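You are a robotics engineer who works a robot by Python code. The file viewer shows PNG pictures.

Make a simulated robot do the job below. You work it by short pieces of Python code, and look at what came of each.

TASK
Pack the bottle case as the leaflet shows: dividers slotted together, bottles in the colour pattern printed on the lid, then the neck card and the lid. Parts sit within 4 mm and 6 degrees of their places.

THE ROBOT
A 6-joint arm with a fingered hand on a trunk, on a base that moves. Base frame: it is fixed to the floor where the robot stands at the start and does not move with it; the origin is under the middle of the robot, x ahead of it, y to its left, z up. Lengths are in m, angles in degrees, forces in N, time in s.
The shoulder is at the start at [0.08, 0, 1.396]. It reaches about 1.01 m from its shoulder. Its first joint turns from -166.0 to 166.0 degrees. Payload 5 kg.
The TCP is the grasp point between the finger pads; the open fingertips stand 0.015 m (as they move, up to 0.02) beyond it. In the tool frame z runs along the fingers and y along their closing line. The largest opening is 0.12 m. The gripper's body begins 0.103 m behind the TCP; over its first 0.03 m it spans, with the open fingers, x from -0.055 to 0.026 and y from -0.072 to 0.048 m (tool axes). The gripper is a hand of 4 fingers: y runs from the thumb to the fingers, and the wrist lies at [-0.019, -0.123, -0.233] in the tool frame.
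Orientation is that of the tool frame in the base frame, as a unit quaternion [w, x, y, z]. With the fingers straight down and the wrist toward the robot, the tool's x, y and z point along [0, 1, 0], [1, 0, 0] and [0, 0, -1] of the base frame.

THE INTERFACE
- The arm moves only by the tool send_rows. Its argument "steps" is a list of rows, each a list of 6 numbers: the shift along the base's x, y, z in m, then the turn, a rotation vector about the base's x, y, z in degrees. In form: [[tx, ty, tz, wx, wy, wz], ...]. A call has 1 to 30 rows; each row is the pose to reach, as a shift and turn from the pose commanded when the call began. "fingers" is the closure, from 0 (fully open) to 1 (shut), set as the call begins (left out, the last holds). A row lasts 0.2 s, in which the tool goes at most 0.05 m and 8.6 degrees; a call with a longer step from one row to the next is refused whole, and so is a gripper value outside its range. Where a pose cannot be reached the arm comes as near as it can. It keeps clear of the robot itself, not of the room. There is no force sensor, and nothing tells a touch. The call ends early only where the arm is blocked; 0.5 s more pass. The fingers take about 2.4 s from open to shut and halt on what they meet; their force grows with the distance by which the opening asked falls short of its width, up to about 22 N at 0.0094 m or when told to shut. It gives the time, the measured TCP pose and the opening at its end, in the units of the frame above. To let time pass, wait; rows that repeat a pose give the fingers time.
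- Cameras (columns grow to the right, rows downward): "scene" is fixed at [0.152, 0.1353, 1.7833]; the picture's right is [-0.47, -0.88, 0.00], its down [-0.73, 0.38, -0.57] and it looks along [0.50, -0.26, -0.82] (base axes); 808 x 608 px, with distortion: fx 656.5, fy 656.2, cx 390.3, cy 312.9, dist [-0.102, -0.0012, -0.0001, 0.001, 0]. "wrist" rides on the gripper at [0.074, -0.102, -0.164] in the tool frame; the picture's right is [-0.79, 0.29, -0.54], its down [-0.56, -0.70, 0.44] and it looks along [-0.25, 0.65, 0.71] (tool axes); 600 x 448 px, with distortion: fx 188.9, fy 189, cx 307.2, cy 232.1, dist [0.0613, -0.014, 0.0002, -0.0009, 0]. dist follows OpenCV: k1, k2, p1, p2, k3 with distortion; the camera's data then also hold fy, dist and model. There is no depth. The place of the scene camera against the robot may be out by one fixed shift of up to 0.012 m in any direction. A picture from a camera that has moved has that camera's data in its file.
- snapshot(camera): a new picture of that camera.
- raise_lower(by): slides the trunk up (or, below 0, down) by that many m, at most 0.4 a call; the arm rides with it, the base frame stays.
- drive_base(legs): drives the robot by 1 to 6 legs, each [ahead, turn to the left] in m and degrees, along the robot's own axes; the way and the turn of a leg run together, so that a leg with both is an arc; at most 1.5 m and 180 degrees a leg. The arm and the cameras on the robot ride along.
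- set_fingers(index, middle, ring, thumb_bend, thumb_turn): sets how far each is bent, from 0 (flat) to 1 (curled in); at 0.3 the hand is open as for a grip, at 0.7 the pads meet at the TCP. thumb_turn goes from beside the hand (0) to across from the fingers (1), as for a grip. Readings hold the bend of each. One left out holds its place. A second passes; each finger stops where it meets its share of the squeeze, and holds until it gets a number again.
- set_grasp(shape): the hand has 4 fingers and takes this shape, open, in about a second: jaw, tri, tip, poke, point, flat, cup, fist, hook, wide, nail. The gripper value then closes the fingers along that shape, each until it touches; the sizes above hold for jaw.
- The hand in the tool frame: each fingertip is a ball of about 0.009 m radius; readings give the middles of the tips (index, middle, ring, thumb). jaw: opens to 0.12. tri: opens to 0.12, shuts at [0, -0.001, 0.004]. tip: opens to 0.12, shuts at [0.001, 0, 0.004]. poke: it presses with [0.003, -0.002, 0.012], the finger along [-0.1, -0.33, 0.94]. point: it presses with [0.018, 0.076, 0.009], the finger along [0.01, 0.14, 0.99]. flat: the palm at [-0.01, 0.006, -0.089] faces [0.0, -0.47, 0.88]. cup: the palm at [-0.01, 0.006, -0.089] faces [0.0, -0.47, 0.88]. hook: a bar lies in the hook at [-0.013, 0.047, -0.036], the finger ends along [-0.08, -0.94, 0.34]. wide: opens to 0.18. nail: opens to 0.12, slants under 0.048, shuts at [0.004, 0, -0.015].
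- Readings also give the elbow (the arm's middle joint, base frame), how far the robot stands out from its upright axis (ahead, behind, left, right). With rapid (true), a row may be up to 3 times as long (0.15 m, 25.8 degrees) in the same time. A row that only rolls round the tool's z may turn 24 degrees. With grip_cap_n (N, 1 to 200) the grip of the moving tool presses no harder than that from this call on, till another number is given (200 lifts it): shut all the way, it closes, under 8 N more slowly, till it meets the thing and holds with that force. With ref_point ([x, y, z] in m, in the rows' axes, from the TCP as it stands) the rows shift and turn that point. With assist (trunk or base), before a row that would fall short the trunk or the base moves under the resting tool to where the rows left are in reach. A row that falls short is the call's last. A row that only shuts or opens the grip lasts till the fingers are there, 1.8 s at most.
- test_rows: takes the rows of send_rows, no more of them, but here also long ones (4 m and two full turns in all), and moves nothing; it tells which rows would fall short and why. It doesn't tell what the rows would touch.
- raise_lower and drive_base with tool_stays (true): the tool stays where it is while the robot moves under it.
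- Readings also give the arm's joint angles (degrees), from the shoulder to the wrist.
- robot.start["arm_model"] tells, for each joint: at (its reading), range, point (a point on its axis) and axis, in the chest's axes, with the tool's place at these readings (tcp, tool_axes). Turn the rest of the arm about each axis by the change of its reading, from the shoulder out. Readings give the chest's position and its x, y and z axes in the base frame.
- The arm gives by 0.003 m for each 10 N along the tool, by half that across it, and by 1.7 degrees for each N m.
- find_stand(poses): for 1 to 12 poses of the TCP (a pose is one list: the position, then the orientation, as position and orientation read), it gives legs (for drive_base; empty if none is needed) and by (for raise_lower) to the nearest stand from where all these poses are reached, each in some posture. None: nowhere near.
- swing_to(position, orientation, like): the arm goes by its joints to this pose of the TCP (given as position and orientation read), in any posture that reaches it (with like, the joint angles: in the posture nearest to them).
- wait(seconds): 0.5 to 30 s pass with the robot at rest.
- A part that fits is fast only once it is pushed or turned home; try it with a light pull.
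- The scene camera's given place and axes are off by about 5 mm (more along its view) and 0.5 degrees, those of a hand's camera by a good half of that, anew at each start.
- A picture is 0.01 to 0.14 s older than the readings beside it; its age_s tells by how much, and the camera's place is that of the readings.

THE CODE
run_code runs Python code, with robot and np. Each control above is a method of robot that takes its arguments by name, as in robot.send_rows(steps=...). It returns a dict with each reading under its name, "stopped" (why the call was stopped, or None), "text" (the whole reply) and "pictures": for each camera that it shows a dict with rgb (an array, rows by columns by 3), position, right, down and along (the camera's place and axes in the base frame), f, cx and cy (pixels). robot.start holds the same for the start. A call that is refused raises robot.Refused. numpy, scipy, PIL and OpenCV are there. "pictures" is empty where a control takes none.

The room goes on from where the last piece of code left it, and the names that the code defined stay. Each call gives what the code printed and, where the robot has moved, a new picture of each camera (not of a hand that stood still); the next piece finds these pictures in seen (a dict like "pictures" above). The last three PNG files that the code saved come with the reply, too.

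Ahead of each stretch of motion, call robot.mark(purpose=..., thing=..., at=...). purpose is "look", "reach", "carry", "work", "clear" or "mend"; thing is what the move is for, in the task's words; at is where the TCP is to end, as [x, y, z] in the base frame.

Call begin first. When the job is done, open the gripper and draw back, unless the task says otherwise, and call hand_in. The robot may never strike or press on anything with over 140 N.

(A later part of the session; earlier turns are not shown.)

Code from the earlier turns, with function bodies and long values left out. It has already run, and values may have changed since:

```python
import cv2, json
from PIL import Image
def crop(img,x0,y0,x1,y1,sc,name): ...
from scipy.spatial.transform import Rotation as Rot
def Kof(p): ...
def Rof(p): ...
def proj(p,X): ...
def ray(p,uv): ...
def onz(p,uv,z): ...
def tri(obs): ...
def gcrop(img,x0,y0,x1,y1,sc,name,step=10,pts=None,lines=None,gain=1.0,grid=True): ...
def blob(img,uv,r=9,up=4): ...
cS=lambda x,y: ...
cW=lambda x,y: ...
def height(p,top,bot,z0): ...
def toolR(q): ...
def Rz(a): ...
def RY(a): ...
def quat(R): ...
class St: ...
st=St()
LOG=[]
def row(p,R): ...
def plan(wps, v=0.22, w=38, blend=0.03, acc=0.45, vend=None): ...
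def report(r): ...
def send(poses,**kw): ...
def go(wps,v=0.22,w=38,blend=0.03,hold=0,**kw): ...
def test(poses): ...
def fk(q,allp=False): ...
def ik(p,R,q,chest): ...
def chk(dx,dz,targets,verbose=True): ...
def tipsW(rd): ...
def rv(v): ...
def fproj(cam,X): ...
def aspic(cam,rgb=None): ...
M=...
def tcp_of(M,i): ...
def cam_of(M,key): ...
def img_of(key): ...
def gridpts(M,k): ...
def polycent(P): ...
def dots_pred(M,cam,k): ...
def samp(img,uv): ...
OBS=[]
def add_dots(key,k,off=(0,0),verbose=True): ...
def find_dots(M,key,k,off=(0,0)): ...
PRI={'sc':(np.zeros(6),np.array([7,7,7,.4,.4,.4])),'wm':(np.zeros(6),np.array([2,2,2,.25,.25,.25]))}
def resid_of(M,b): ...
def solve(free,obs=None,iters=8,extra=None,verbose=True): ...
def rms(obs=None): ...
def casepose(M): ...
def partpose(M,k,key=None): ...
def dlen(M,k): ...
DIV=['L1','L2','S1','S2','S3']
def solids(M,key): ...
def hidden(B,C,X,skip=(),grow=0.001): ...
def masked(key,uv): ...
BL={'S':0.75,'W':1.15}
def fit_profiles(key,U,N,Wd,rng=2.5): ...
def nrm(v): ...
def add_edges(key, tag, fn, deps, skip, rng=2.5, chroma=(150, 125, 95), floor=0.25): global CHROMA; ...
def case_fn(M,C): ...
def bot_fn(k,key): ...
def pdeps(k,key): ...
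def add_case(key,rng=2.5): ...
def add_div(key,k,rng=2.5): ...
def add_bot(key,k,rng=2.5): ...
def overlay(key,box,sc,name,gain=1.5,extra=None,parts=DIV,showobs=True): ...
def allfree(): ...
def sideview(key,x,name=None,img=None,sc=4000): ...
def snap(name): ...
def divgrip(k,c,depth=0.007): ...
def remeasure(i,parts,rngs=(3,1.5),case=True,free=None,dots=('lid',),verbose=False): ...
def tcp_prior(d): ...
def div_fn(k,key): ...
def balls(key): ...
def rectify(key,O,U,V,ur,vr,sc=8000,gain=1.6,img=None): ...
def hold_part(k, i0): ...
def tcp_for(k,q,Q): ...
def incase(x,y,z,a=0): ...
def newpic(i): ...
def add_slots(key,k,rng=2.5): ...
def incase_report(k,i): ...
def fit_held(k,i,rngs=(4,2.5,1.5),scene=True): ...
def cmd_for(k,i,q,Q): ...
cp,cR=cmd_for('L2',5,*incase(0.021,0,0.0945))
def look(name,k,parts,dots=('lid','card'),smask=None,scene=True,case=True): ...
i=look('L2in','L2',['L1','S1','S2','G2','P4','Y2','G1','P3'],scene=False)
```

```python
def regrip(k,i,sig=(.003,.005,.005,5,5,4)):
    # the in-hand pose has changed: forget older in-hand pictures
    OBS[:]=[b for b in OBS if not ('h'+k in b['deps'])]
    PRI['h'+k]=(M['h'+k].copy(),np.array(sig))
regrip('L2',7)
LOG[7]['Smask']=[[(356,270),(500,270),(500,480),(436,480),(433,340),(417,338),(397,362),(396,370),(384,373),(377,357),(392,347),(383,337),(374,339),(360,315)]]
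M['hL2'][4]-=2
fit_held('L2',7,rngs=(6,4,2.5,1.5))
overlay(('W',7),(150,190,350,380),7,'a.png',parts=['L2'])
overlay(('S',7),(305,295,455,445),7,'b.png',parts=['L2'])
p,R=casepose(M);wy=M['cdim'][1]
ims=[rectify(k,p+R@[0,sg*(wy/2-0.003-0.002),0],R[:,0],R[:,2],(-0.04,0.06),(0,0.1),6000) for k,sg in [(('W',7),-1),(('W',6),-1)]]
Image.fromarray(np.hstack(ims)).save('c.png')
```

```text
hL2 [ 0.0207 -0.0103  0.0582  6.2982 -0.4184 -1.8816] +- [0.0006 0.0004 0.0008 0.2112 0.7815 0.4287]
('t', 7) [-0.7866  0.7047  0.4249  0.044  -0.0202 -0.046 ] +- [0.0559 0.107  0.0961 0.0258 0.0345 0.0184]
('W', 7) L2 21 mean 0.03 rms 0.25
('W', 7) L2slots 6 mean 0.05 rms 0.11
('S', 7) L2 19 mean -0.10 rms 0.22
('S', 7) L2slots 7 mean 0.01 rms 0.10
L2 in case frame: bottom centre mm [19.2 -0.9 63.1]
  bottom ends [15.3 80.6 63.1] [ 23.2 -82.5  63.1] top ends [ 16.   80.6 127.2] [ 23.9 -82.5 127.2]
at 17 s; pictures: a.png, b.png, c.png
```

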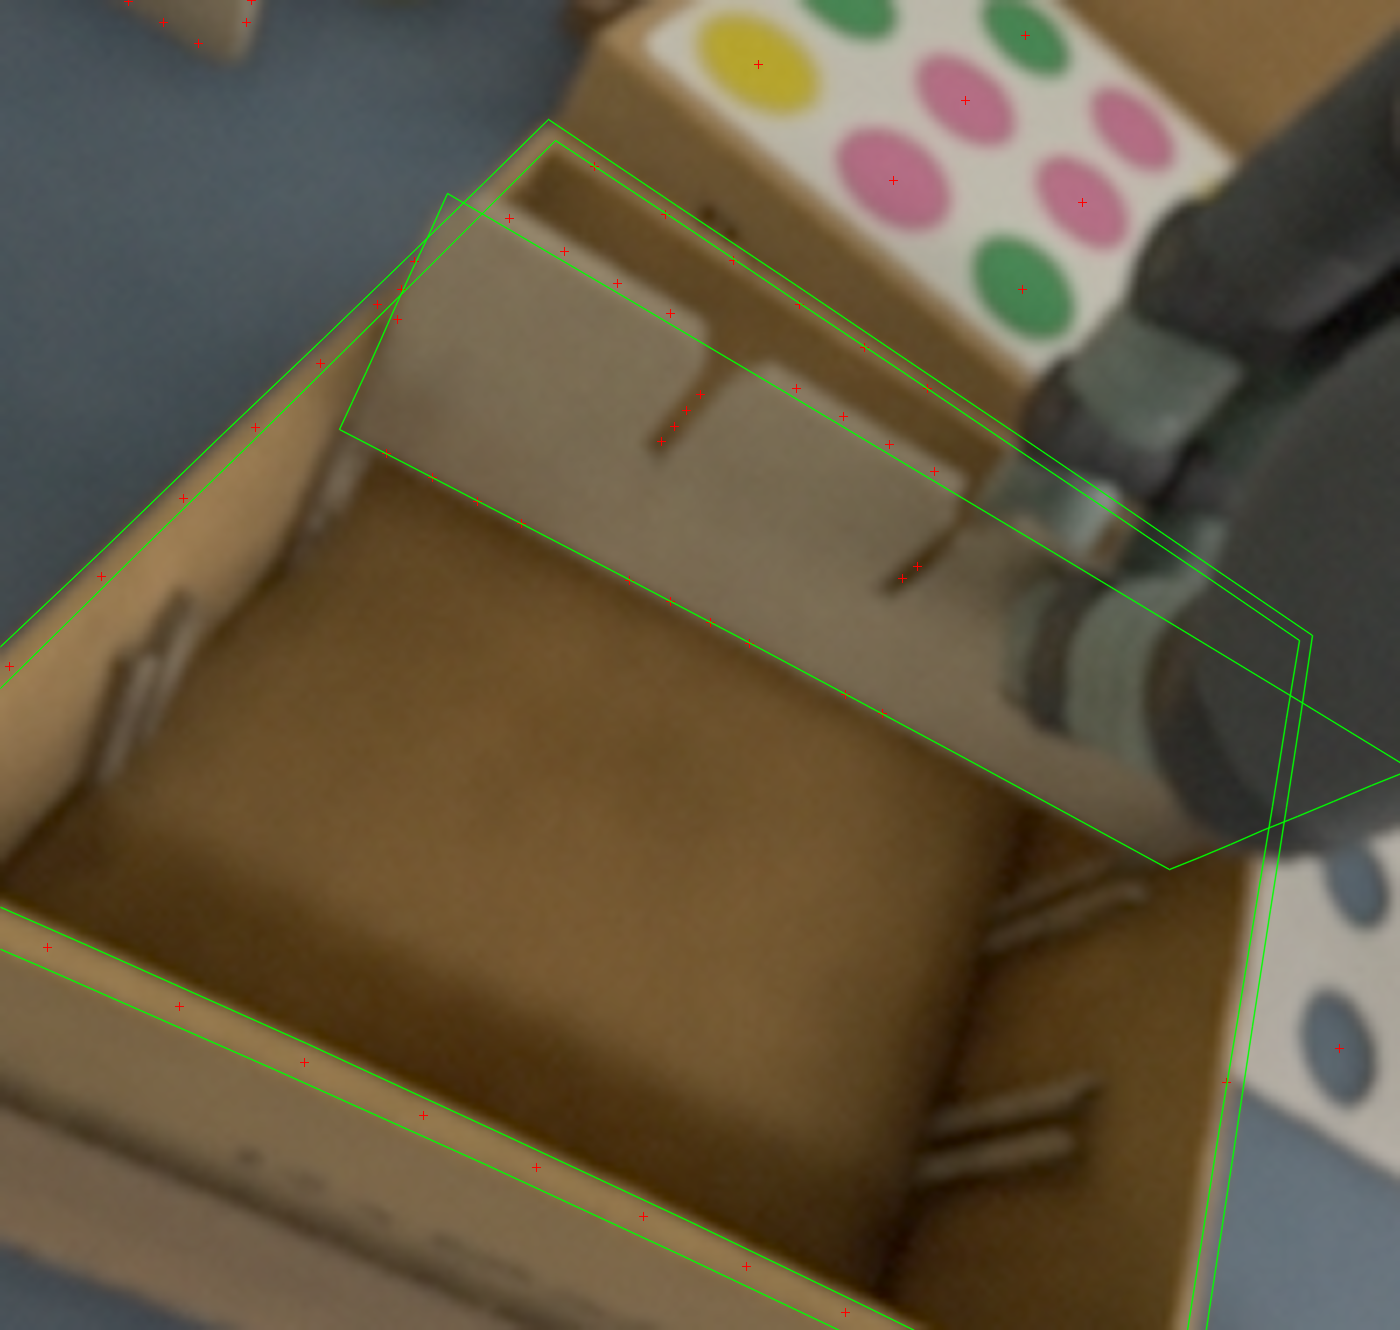

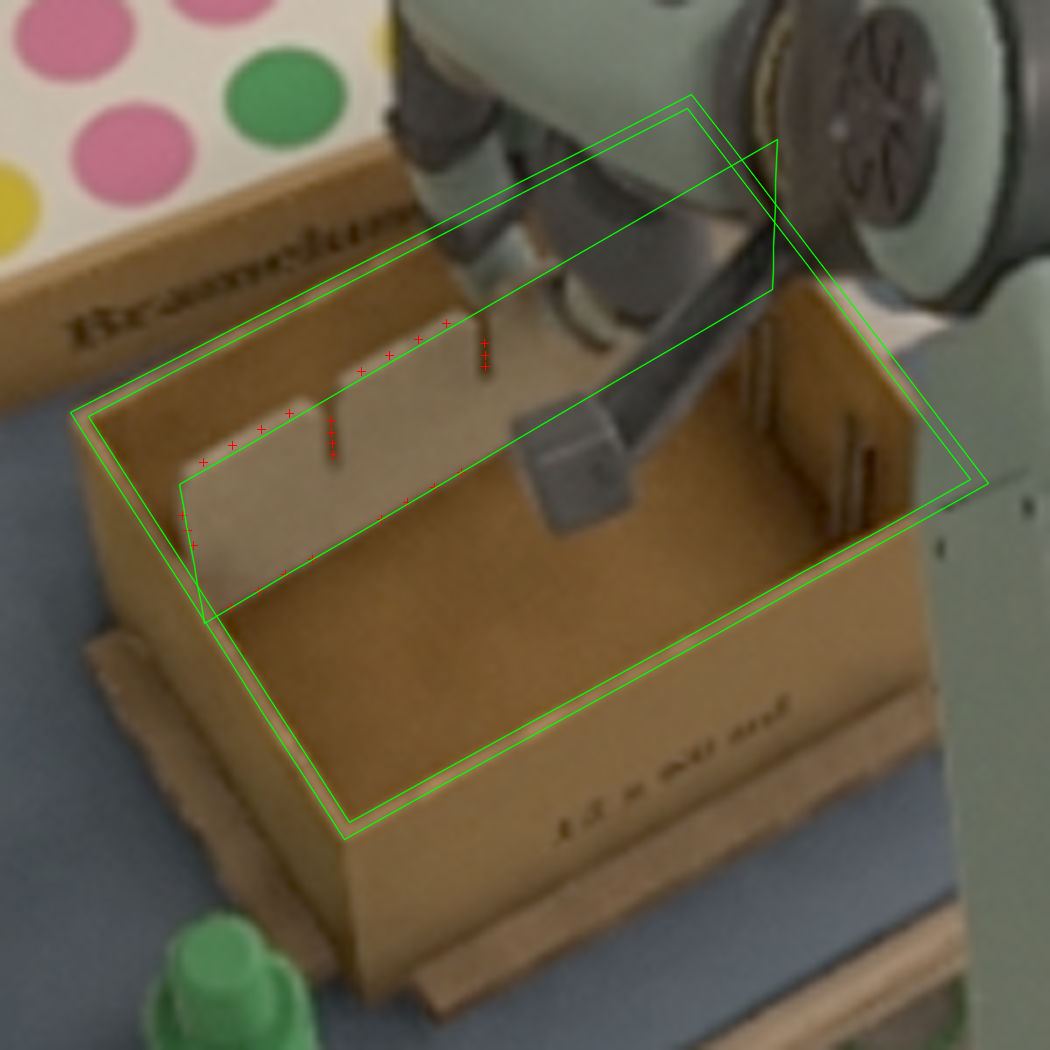

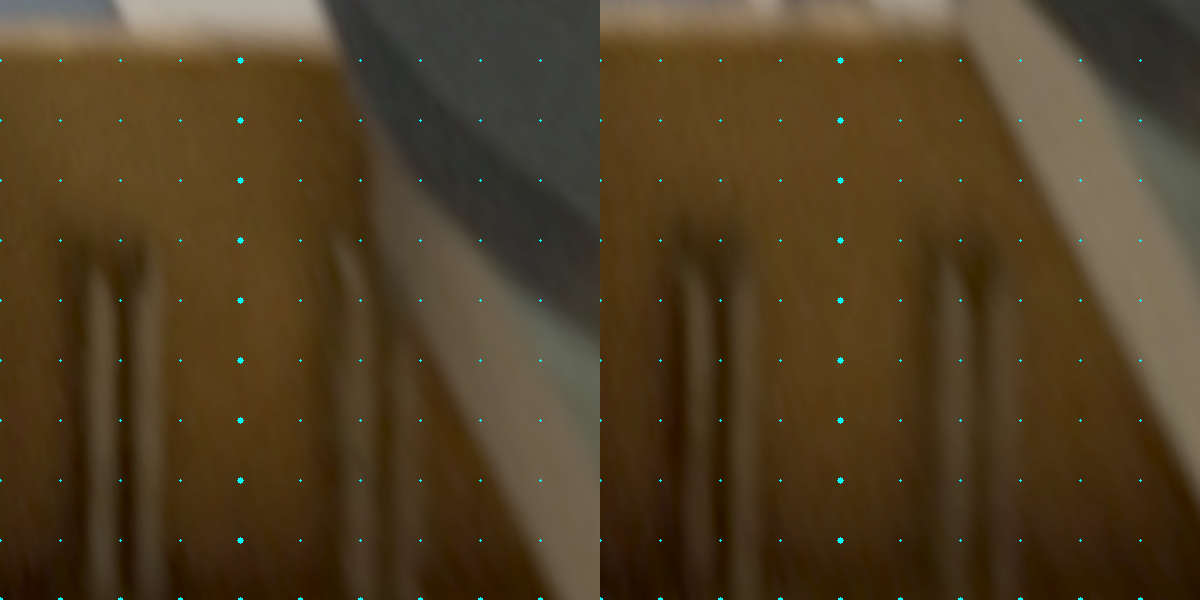

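```python
hA=M['hL2'].copy()
def cost(k,i):
    return sum((np.log1p((resid_of(M,b)/2)**2)*4*b.get('w',1)).sum() for b in OBS if b['key'][1]==i and b['tag'].startswith(k))
print('A',cost('L2',7))
for sgn in (1,):
    M['hL2']=np.array([0.016,-0.0069,0.0616,4.44,-5,0.99]);PRI['hL2']=(M['hL2'].copy(),np.array([.01,.002,.002,1,10,0.2]))
    solve(['hL2'],iters=6);print('B',cost('L2',7));incase_report('L2',7)
fit_held('L2',7,rngs=(2.5,1.5));print(cost('L2',7))
overlay(('W',7),(170,200,340,340),8,'a.png',parts=['L2'])
overlay(('S',7),(315,315,415,395),12,'b.png',parts=['L2'],showobs=False)
gcrop(LOG[7]['W']['rgb'],170,200,270,300,12,'c.png',gain=1.7,grid=False)
```

```text
A 5.226096335630208
hL2 [ 0.0178 -0.011   0.0571  6.35   -4.5087  0.671 ] +- [0.0004 0.0003 0.0008 0.2218 0.5219 0.1891]
B 28.26033349026534
L2 in case frame: bottom centre mm [18.5 -3.8 64.1]
  bottom ends [18.4 77.7 58.5] [ 18.6 -85.2  69.8] top ends [ 19.2  82.1 122.5] [ 19.3 -80.8 133.7]
hL2 [ 0.0181 -0.0111  0.0568  6.3035 -4.4121  0.6626] +- [0.0003 0.0003 0.0008 0.2168 0.4777 0.1823]
('t', 7) [-0.797   0.6712  0.4057  0.0493 -0.0272 -0.042 ] +- [0.0558 0.108  0.0959 0.0259 0.0344 0.0185]
('W', 7) L2 23 mean 0.01 rms 0.33
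('W', 7) L2slots 6 mean -0.02 rms 0.46
('S', 7) L2 16 mean -0.02 rms 0.16
('S', 7) L2slots 8 mean -0.20 rms 0.44
L2 in case frame: bottom centre mm [18.3 -3.6 64.4]
  bottom ends [18.2 77.9 58.9] [ 18.4 -85.   69.9] top ends [ 18.9  82.2 122.9] [ 19.1 -80.7 133.9]
23.01346378147006
at 17 s; pictures: a.png, b.png, c.png
```

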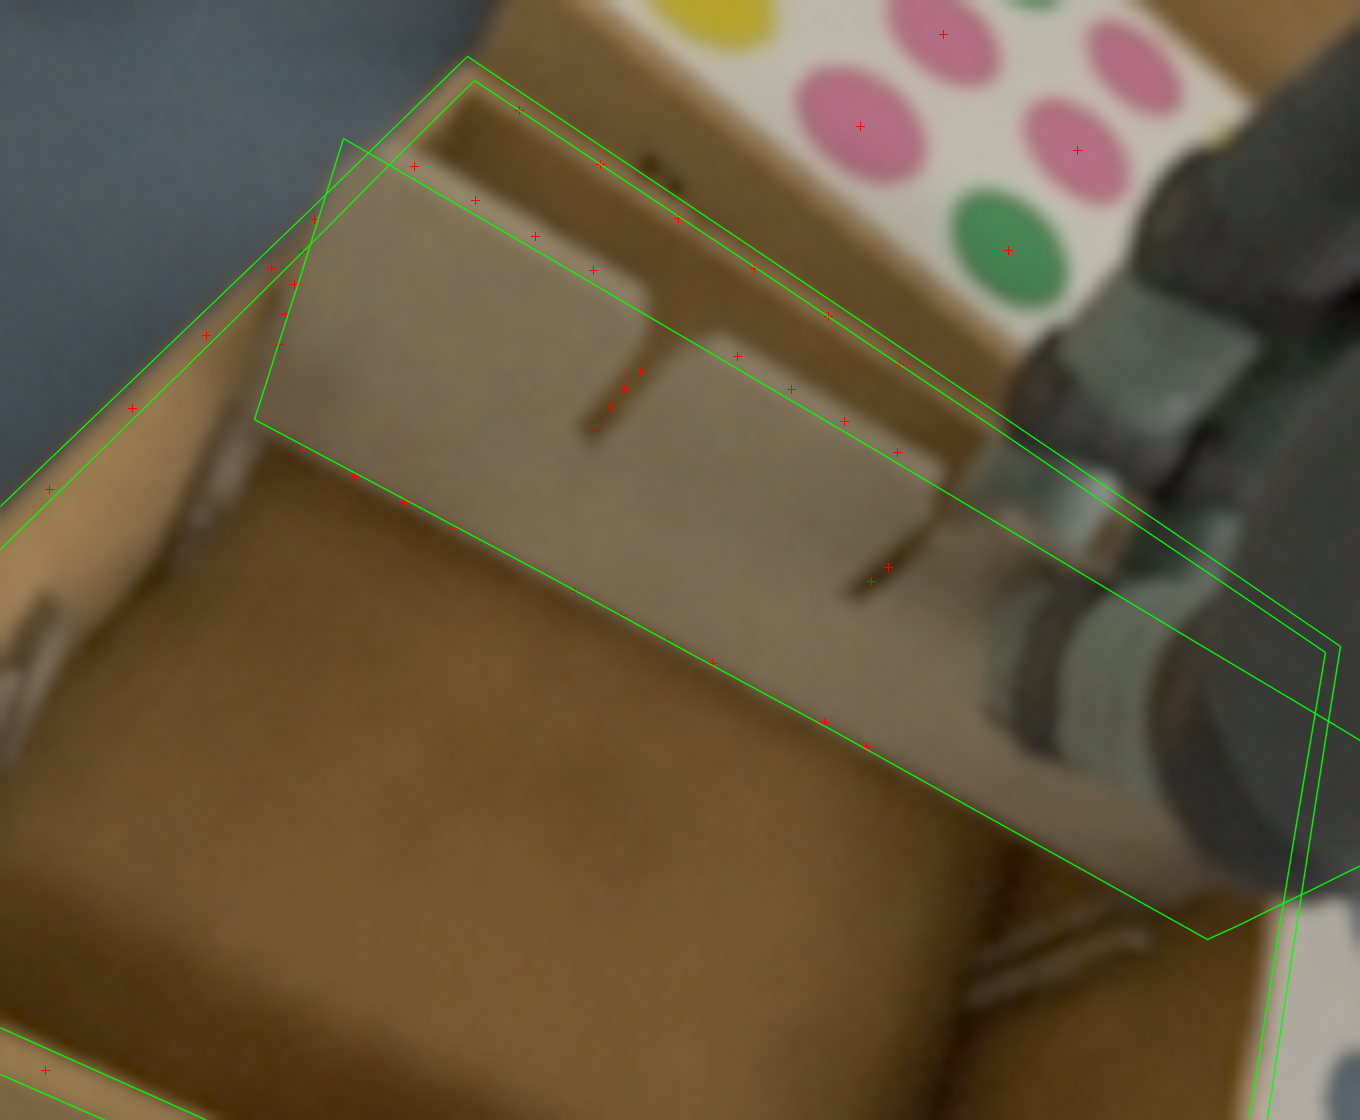

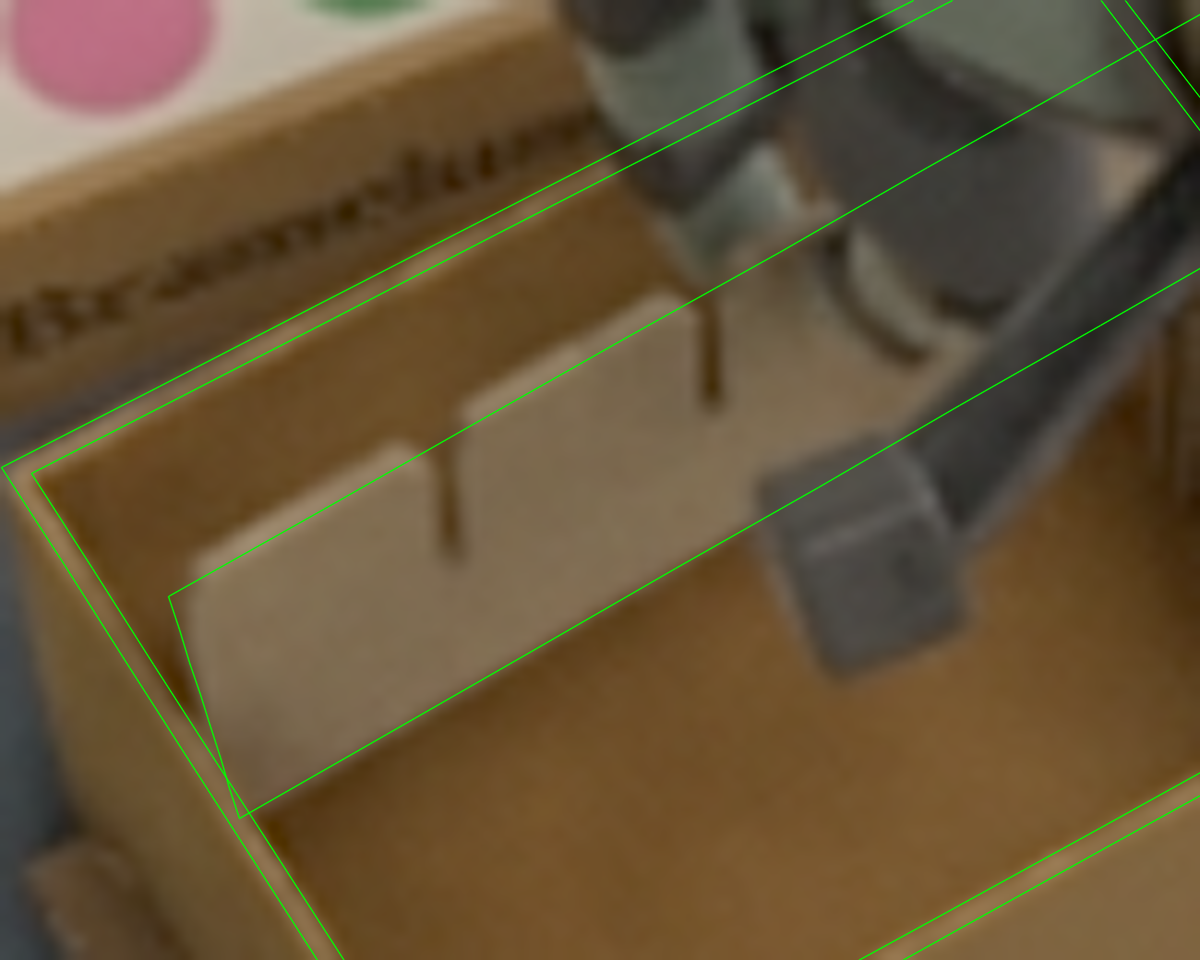

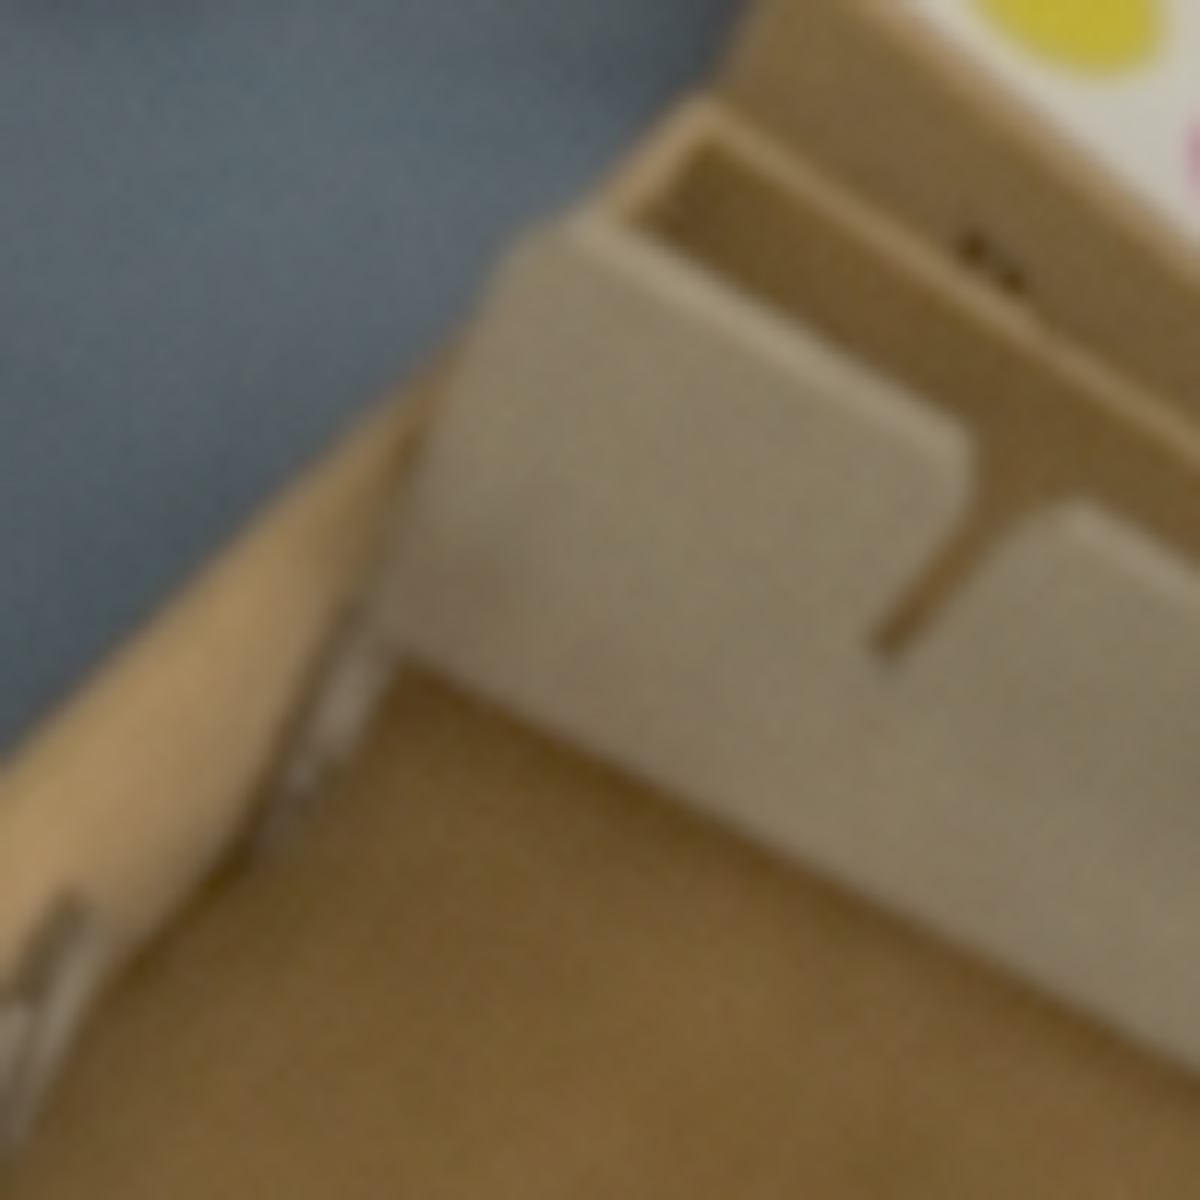

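```python
M['hL2']=hA.copy();PRI['hL2']=(hA.copy(),np.array([.003,.005,.005,5,5,4]));fit_held('L2',7,rngs=(2.5,1.5))
def crop2(i,box,sc,gain=1.7,cam='W'):
    x0,y0,x1,y1=box;c=cv2.resize(LOG[i][cam]['rgb'][y0:y1,x0:x1],None,fx=sc,fy=sc,interpolation=cv2.INTER_CUBIC)
    c=(255*(c/255.)**(1/gain)).astype(np.uint8).copy()
    for x in range(0,x1-x0,10):
        for y in range(0,y1-y0,10): cv2.circle(c,(int((x+.5)*sc),int((y+.5)*sc)),1,(0,255,255),-1)
    return c
box=(190,200,340,330)
Image.fromarray(np.vstack([np.hstack([crop2(4,box,5),crop2(5,box,5)]),np.hstack([crop2(6,box,5),crop2(7,box,5)])])).save('a.png')
a=rectify(('W',3),casepose(M)[0]+casepose(M)[1]@[0,-(wy/2-0.006),0],casepose(M)[1][:,0],[0,0,1],(0.005,0.04),(0.04,0.075),20000)
b=rectify(('W',4),casepose(M)[0]+casepose(M)[1]@[0,-(wy/2-0.006),0],casepose(M)[1][:,0],[0,0,1],(0.005,0.04),(0.04,0.075),20000)
Image.fromarray(np.hstack([a,b])).save('b.png')
```

```text
hL2 [ 0.0207 -0.0103  0.0581  6.2831 -0.3498 -1.9229] +- [0.0006 0.0004 0.0008 0.211  0.7769 0.4257]
('t', 7) [-0.7857  0.7065  0.4266  0.0437 -0.0196 -0.0462] +- [0.0559 0.107  0.0961 0.0258 0.0345 0.0184]
('W', 7) L2 21 mean 0.04 rms 0.26
('W', 7) L2slots 6 mean 0.04 rms 0.10
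('S', 7) L2 19 mean -0.11 rms 0.22
('S', 7) L2slots 7 mean -0.01 rms 0.08
L2 in case frame: bottom centre mm [19.2 -0.9 63.2]
  bottom ends [15.2 80.7 63.3] [ 23.2 -82.4  63.1] top ends [ 15.9  80.6 127.4] [ 23.9 -82.5 127.2]
at 17 s; pictures: a.png, b.png
```

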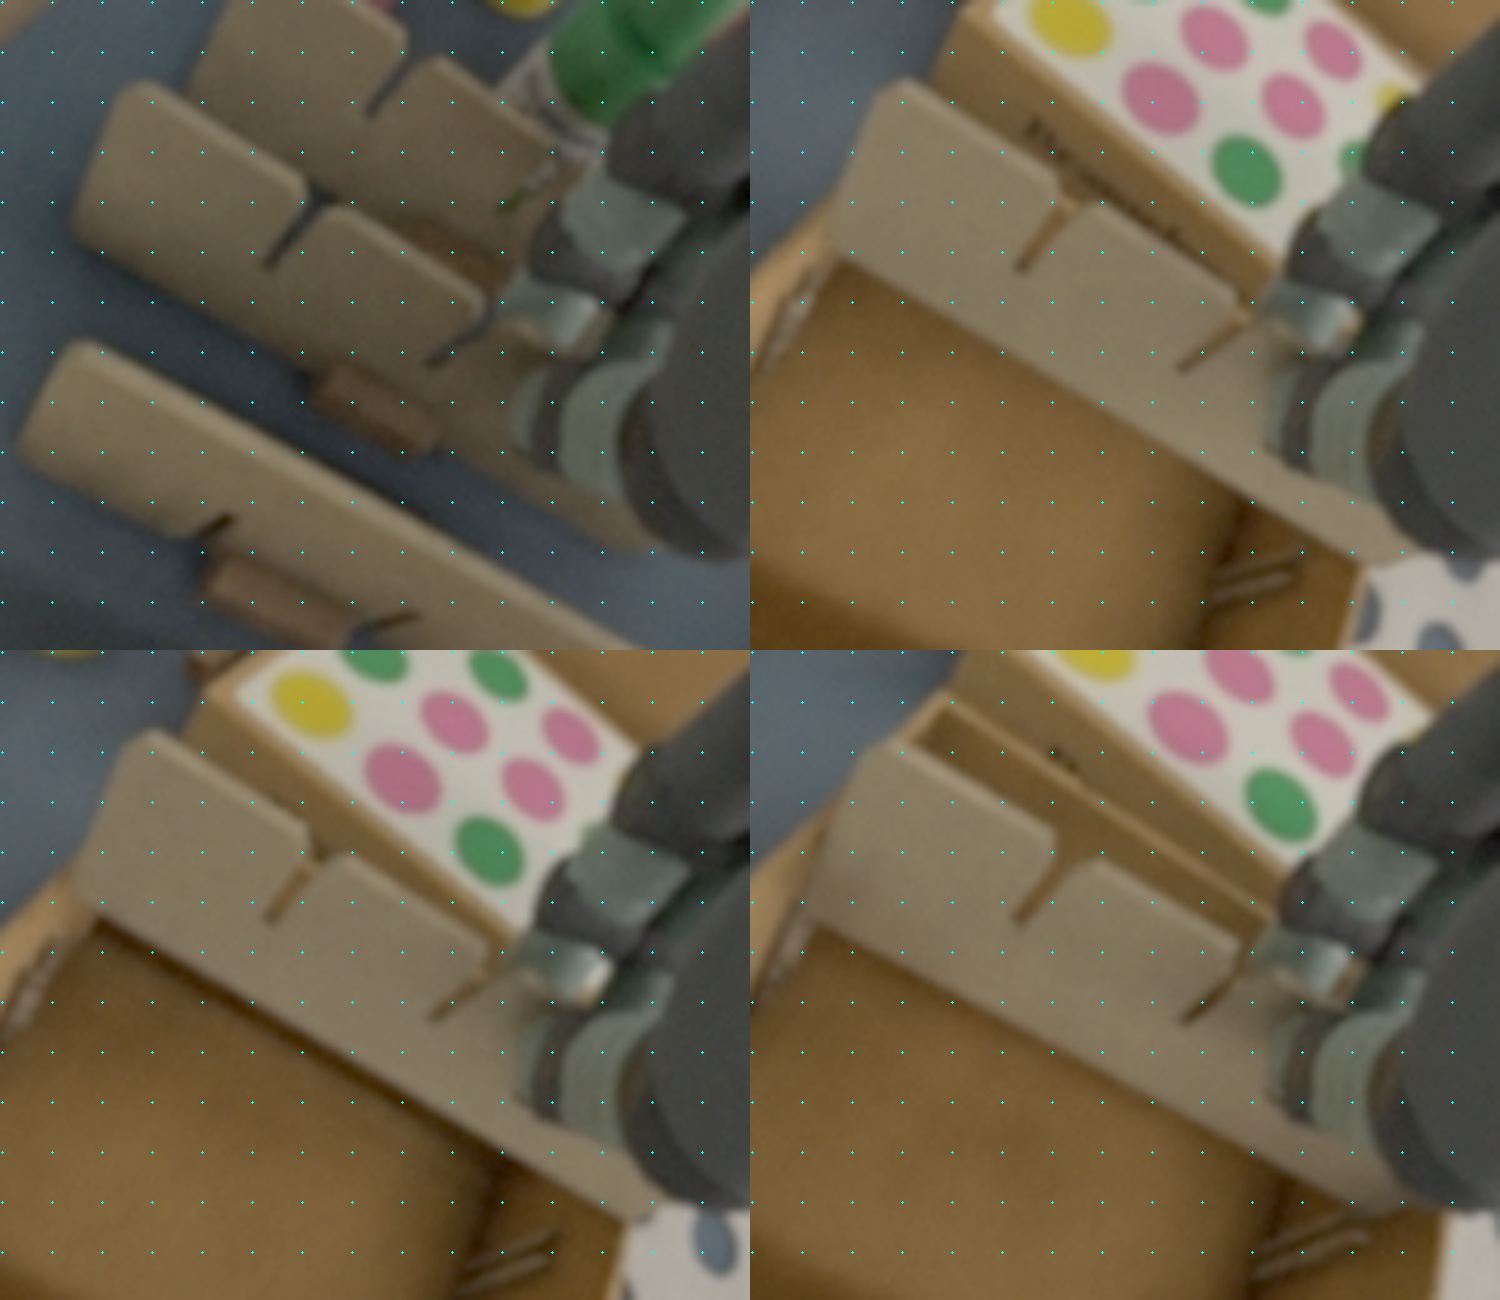

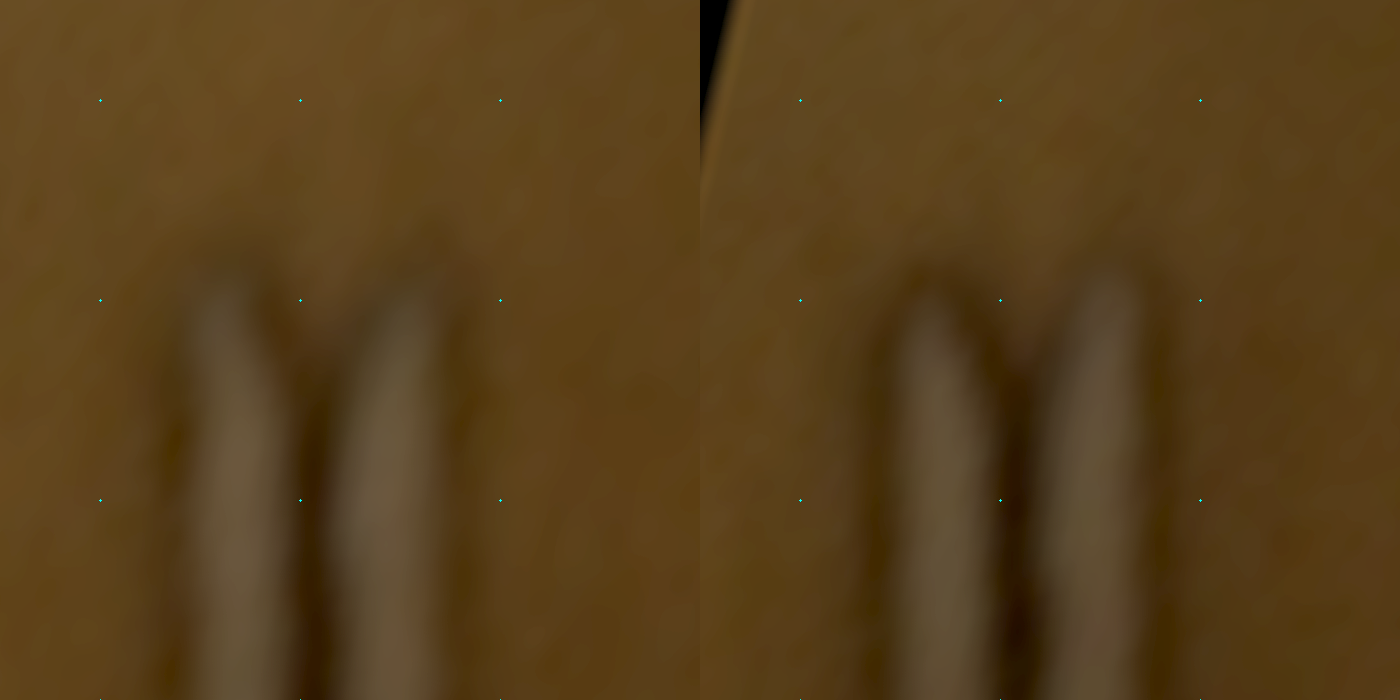

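```python
robot.mark(purpose="mend",thing="long divider",at=list(st.p+[0,0,0.017]))
go([(st.p+[0,0,0.017],st.R)],v=0.04)
NEAR=['L1','S1','S2','G2','P4','Y2','G1','P3']
regrip('L2',8)
i=look('L2up','L2',NEAR,scene=False)
overlay(('W',i),(150,190,350,380),7,'a.png',parts=['L2'])
Image.fromarray(np.vstack([np.hstack([crop2(6,box,5),crop2(7,box,5)]),np.hstack([crop2(8,box,5),crop2(8,(305,295,455,425),5,cam='S')])])).save('b.png')
```

```text
t 17.5 stop None pos [ 0.6675 -0.1201  0.8995] err mm [-0.2 -0.2 -1.9] rot err [-0.04 -0.05  0.14] open 0.0005 chest [0.0823, 0.0005, 1.4448]
snap 8 L2up open 0.0005 tips [[0.0107, 0.0071, 0.0059], [-0.0129, 0.0083, 0.0041], [-0.0333, -0.0052, -0.0778], [0.0, -0.0093, 0.0031]] old
actual-cmd mm [-1.4  0.2 -0.7] [ 0.05 -0.23  0.09]
hL2 [ 0.0196 -0.01    0.0596  6.3245 -1.3244 -1.2829] +- [0.0008 0.0005 0.0011 0.3217 1.1164 0.6395]
('t', 8) [-1.3147  0.5419  1.1854  0.0746 -0.1778 -0.0293] +- [0.0621 0.0986 0.0934 0.0253 0.0348 0.0169]
('W', 8) L2 19 mean 0.00 rms 0.07
('W', 8) L2slots 6 mean 0.01 rms 0.06
L2 in case frame: bottom centre mm [16.7 -0.7 66. ]
  bottom ends [13.7 80.9 65.1] [ 19.8 -82.2  66.8] top ends [ 15.2  81.6 129.2] [ 21.3 -81.5 130.9]
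at 18 s; pictures: scene, wrist, a.png, b.png
```

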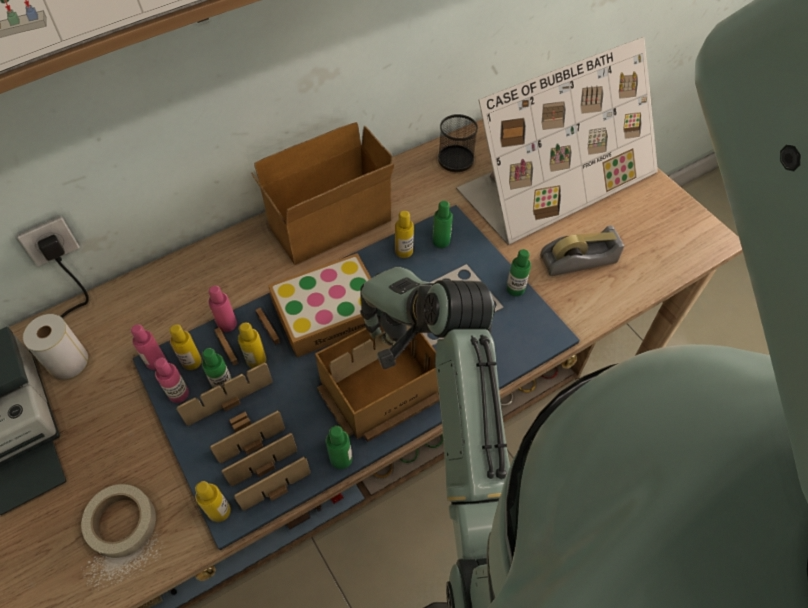

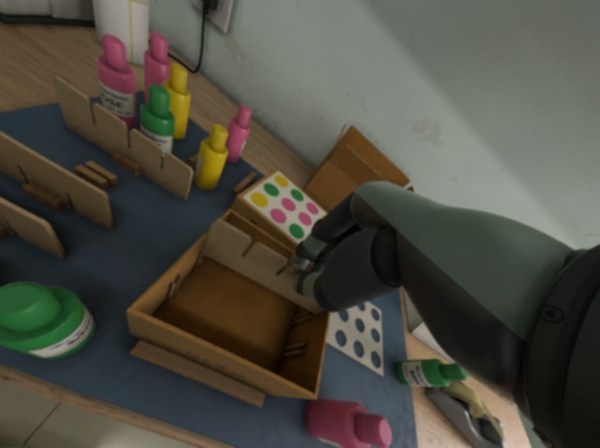

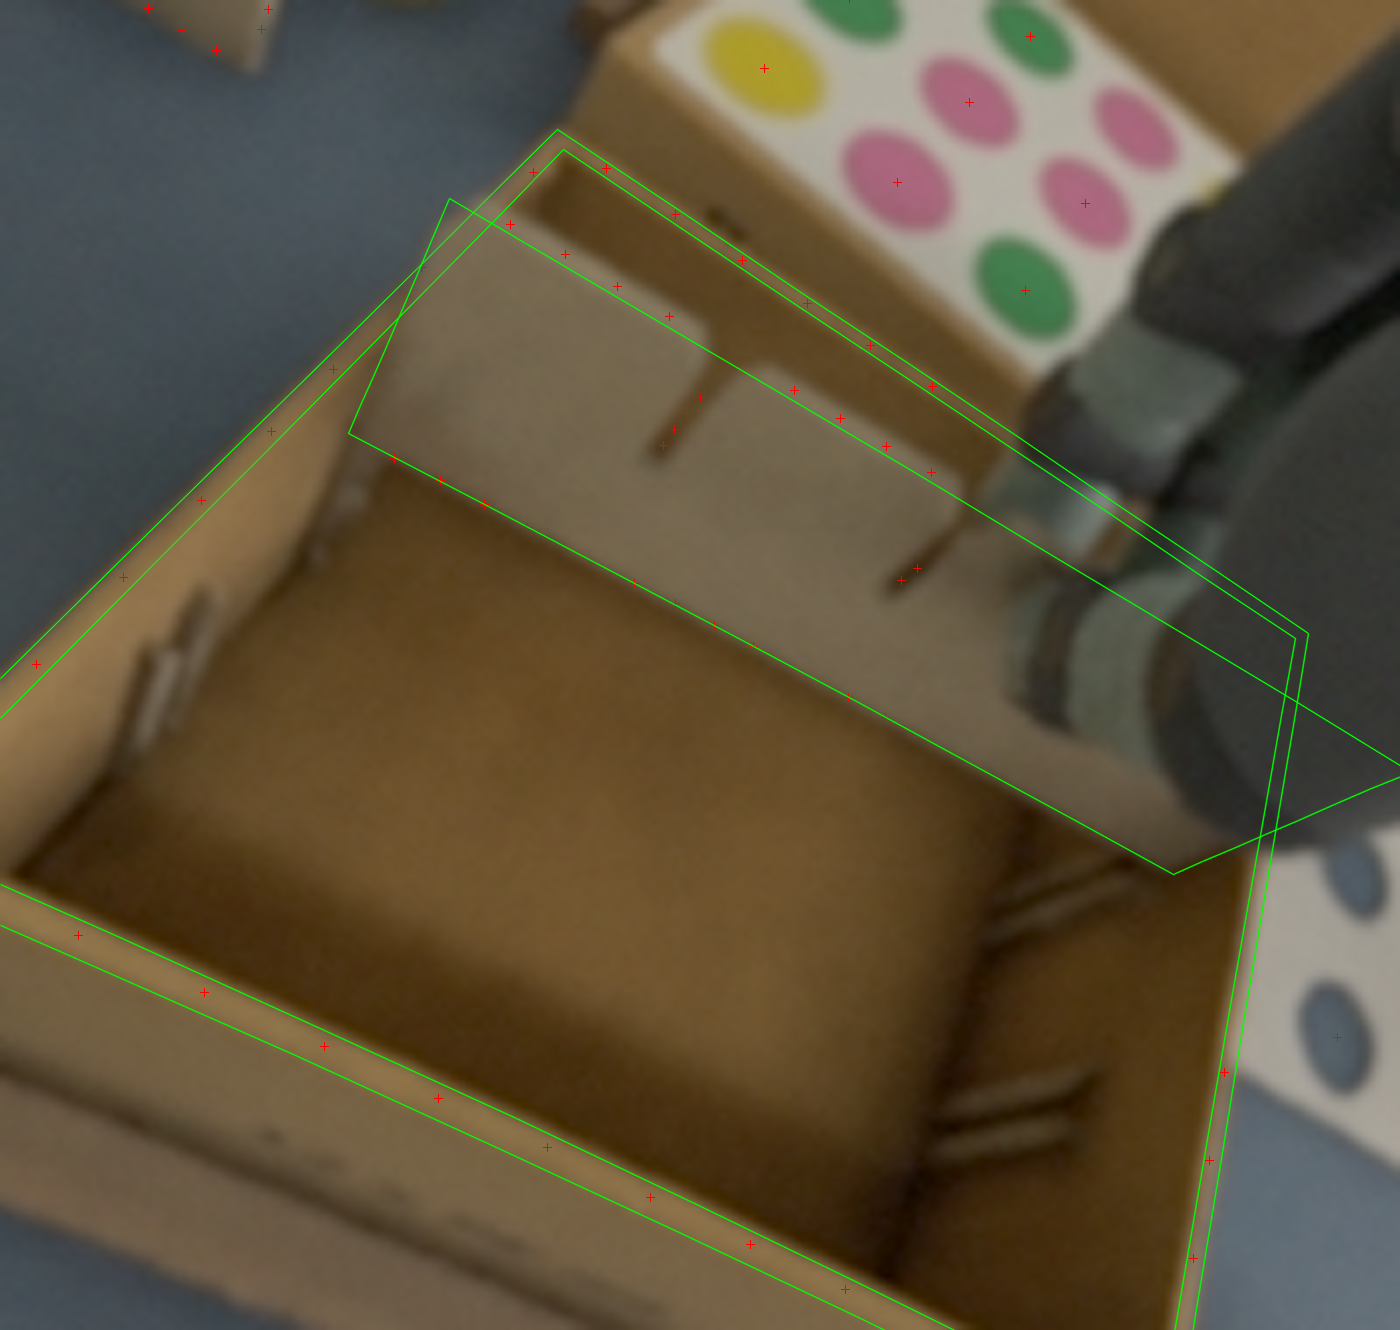

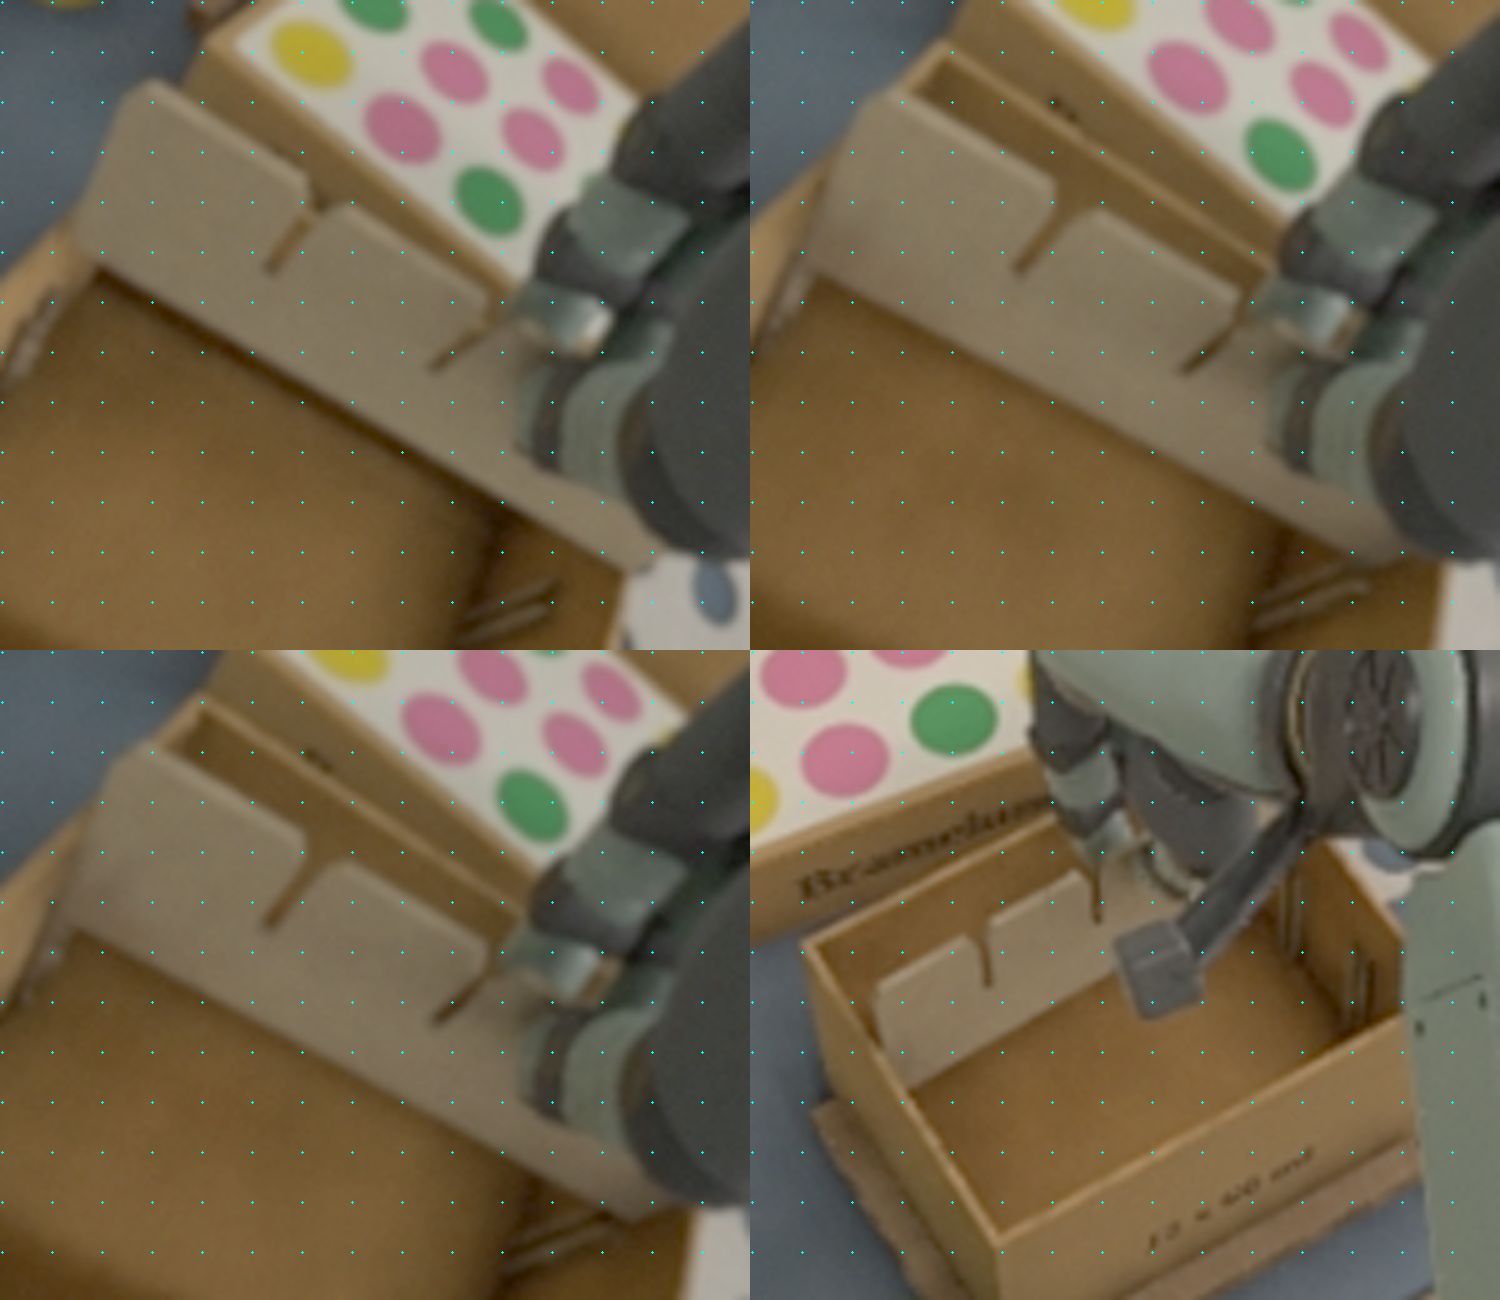

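```python
import copy
def single_fit(k,i):
    sv=(M[k].copy(),PRI[k],list(OBS));key=('W',i);ref=M[k].copy()
    PRI[k]=(ref.copy(),np.array([.01,.01,5,.01,5,5]))
    for rng in (2.5,1.5):
        add_div(key,k,rng);add_slots(key,k,rng)
        ob=[b for b in OBS if b['key']==key and b['tag'].startswith(k)]
        C=solve([k],obs=ob,iters=5,verbose=False)
    d=(M[k]-ref)*[1e3,1e3,1,1e3,1,1];print(k,i,'dx dy yaw dz lean pitch',d.round(2),(C*[1e3,1e3,1,1e3,1,1]).round(2),[len(b['uv']) for b in ob])
    M[k],PRI[k]=sv[0],sv[1];OBS[:]=sv[2]
for k,i in [('L2',3),('L2',4),('L1',3),('L1',4),('S1',3),('S1',4),('L1',5),('L1',8)]: single_fit(k,i)
LOG[8]['Smask']=LOG[7]['Smask']
fit_held('L2',8,rngs=(1.5,))
print(M['ddim'],M['pitch'],M['cdim'])
```

```text
L2 3 dx dy yaw dz lean pitch [-1.09 -0.61 -0.45  2.1   0.13 -0.82] [0.54 0.44 0.41 1.21 0.33 0.66] [21, 8]
L2 4 dx dy yaw dz lean pitch [-0.82 -0.9  -0.18  0.88  0.15 -0.91] [0.59 0.38 0.44 1.08 0.36 0.57] [20, 6]
L1 3 dx dy yaw dz lean pitch [-1.07 -0.45 -0.55  2.14 -0.64 -0.57] [0.89 0.52 0.69 1.37 0.59 0.76] [17, 8]
L1 4 dx dy yaw dz lean pitch [ 0.6   0.03  0.34 -0.14 -0.12 -0.24] [3.98 1.02 1.13 2.41 4.01 1.06] [14, 4]
S1 3 dx dy yaw dz lean pitch [-0.22 -0.2   0.14  2.02 -0.32  0.07] [0.32 0.43 0.26 1.45 0.25 0.81] [36, 6]
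S1 4 dx dy yaw dz lean pitch [-0.83 -0.36  0.25  3.14 -0.11  0.22] [0.25 0.37 0.24 1.05 0.22 0.74] [35, 8]
L1 5 dx dy yaw dz lean pitch [-1.27 -1.65 -0.46  1.98 -0.03 -0.78] [0.81 1.09 0.26 1.34 0.32 0.4 ] [37, 12]
L1 8 dx dy yaw dz lean pitch [-2.62 -2.99 -0.91  2.86  0.17 -1.2 ] [0.83 1.02 0.27 1.06 0.33 0.33] [37, 11]
hL2 [ 0.0196 -0.0097  0.0601  6.4473 -1.2495 -1.3312] +- [0.0006 0.0004 0.0009 0.217  0.854  0.4718]
('t', 8) [-1.2791  0.5229  1.228   0.0787 -0.1586 -0.0239] +- [0.061  0.095  0.0913 0.0247 0.0339 0.0165]
('W', 8) L2 19 mean 0.07 rms 0.09
('W', 8) L2slots 6 mean 0.07 rms 0.13
('S', 8) L2 19 mean -0.14 rms 0.25
('S', 8) L2slots 8 mean 0.04 rms 0.12
L2 in case frame: bottom centre mm [17.1 -0.7 65.6]
  bottom ends [13.9 80.9 64.8] [ 20.2 -82.2  66.3] top ends [ 15.6  81.5 128.9] [ 21.9 -81.6 130.4]
[0.1633 0.1214 0.0641 0.003 ] [0.0419] [0.1288 0.1714 0.0919 0.003 ]
at 18 s; pictures: none, as the robot has not moved
```

```python
def biased(x,y,z):
    # the pose that the single-view fit will report when the part truly stands at (x,y,z), upright
    q,Q=incase(x-0.0008,y-0.0007,z+0.001);return q,Q@Rz(-0.2)@rv([-0.85,0.1,0])
cp,cR=cmd_for('L2',8,*biased(0.021,0,0.066))
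print(cp-st.p,np.degrees(Rot.from_matrix(cR@st.R.T).as_rotvec()))
go([(cp,cR)],v=0.03,w=6)
i=look('L2al','L2',NEAR,scene=False)
overlay(('W',i),(150,190,350,380),7,'a.png',parts=['L2'],showobs=False)
gcrop(LOG[i]['S']['rgb'],305,295,455,445,7,'b.png',gain=1.6,grid=False)
```

```text
[0.0008 0.0002 0.0017] [-0.2247 -1.4506 -2.4028]
t 18.5 stop None pos [ 0.6675 -0.1193  0.9037] err mm [-1.   0.5  0.7] rot err [ 0.02 -0.04  0.  ] open 0.0005 chest [0.0825, 0.0005, 1.4449]
snap 9 L2al open 0.0005 tips [[0.0107, 0.0071, 0.0059], [-0.0129, 0.0083, 0.0041], [-0.0333, -0.0052, -0.0778], [0.0, -0.0093, 0.0031]] old
actual-cmd mm [-2.  -0.2 -0.5] [ 0.08 -0.16 -0.14]
hL2 [ 0.0197 -0.0098  0.0598  6.4054 -1.1016 -1.3589] +- [0.0005 0.0003 0.0007 0.1749 0.6806 0.3807]
('t', 9) [-1.1214 -0.1834 -0.7933  0.0329 -0.1221 -0.1269] +- [0.0637 0.1    0.0951 0.0262 0.0353 0.0177]
('W', 9) L2 19 mean -0.02 rms 0.08
('W', 9) L2slots 6 mean -0.00 rms 0.08
L2 in case frame: bottom centre mm [19.5 -0.8 67.4]
  bottom ends [20.1 80.8 66.5] [ 18.9 -82.4  68.4] top ends [ 20.2  81.5 130.6] [ 19.1 -81.7 132.5]
at 19 s; pictures: scene, wrist, a.png, b.png
```

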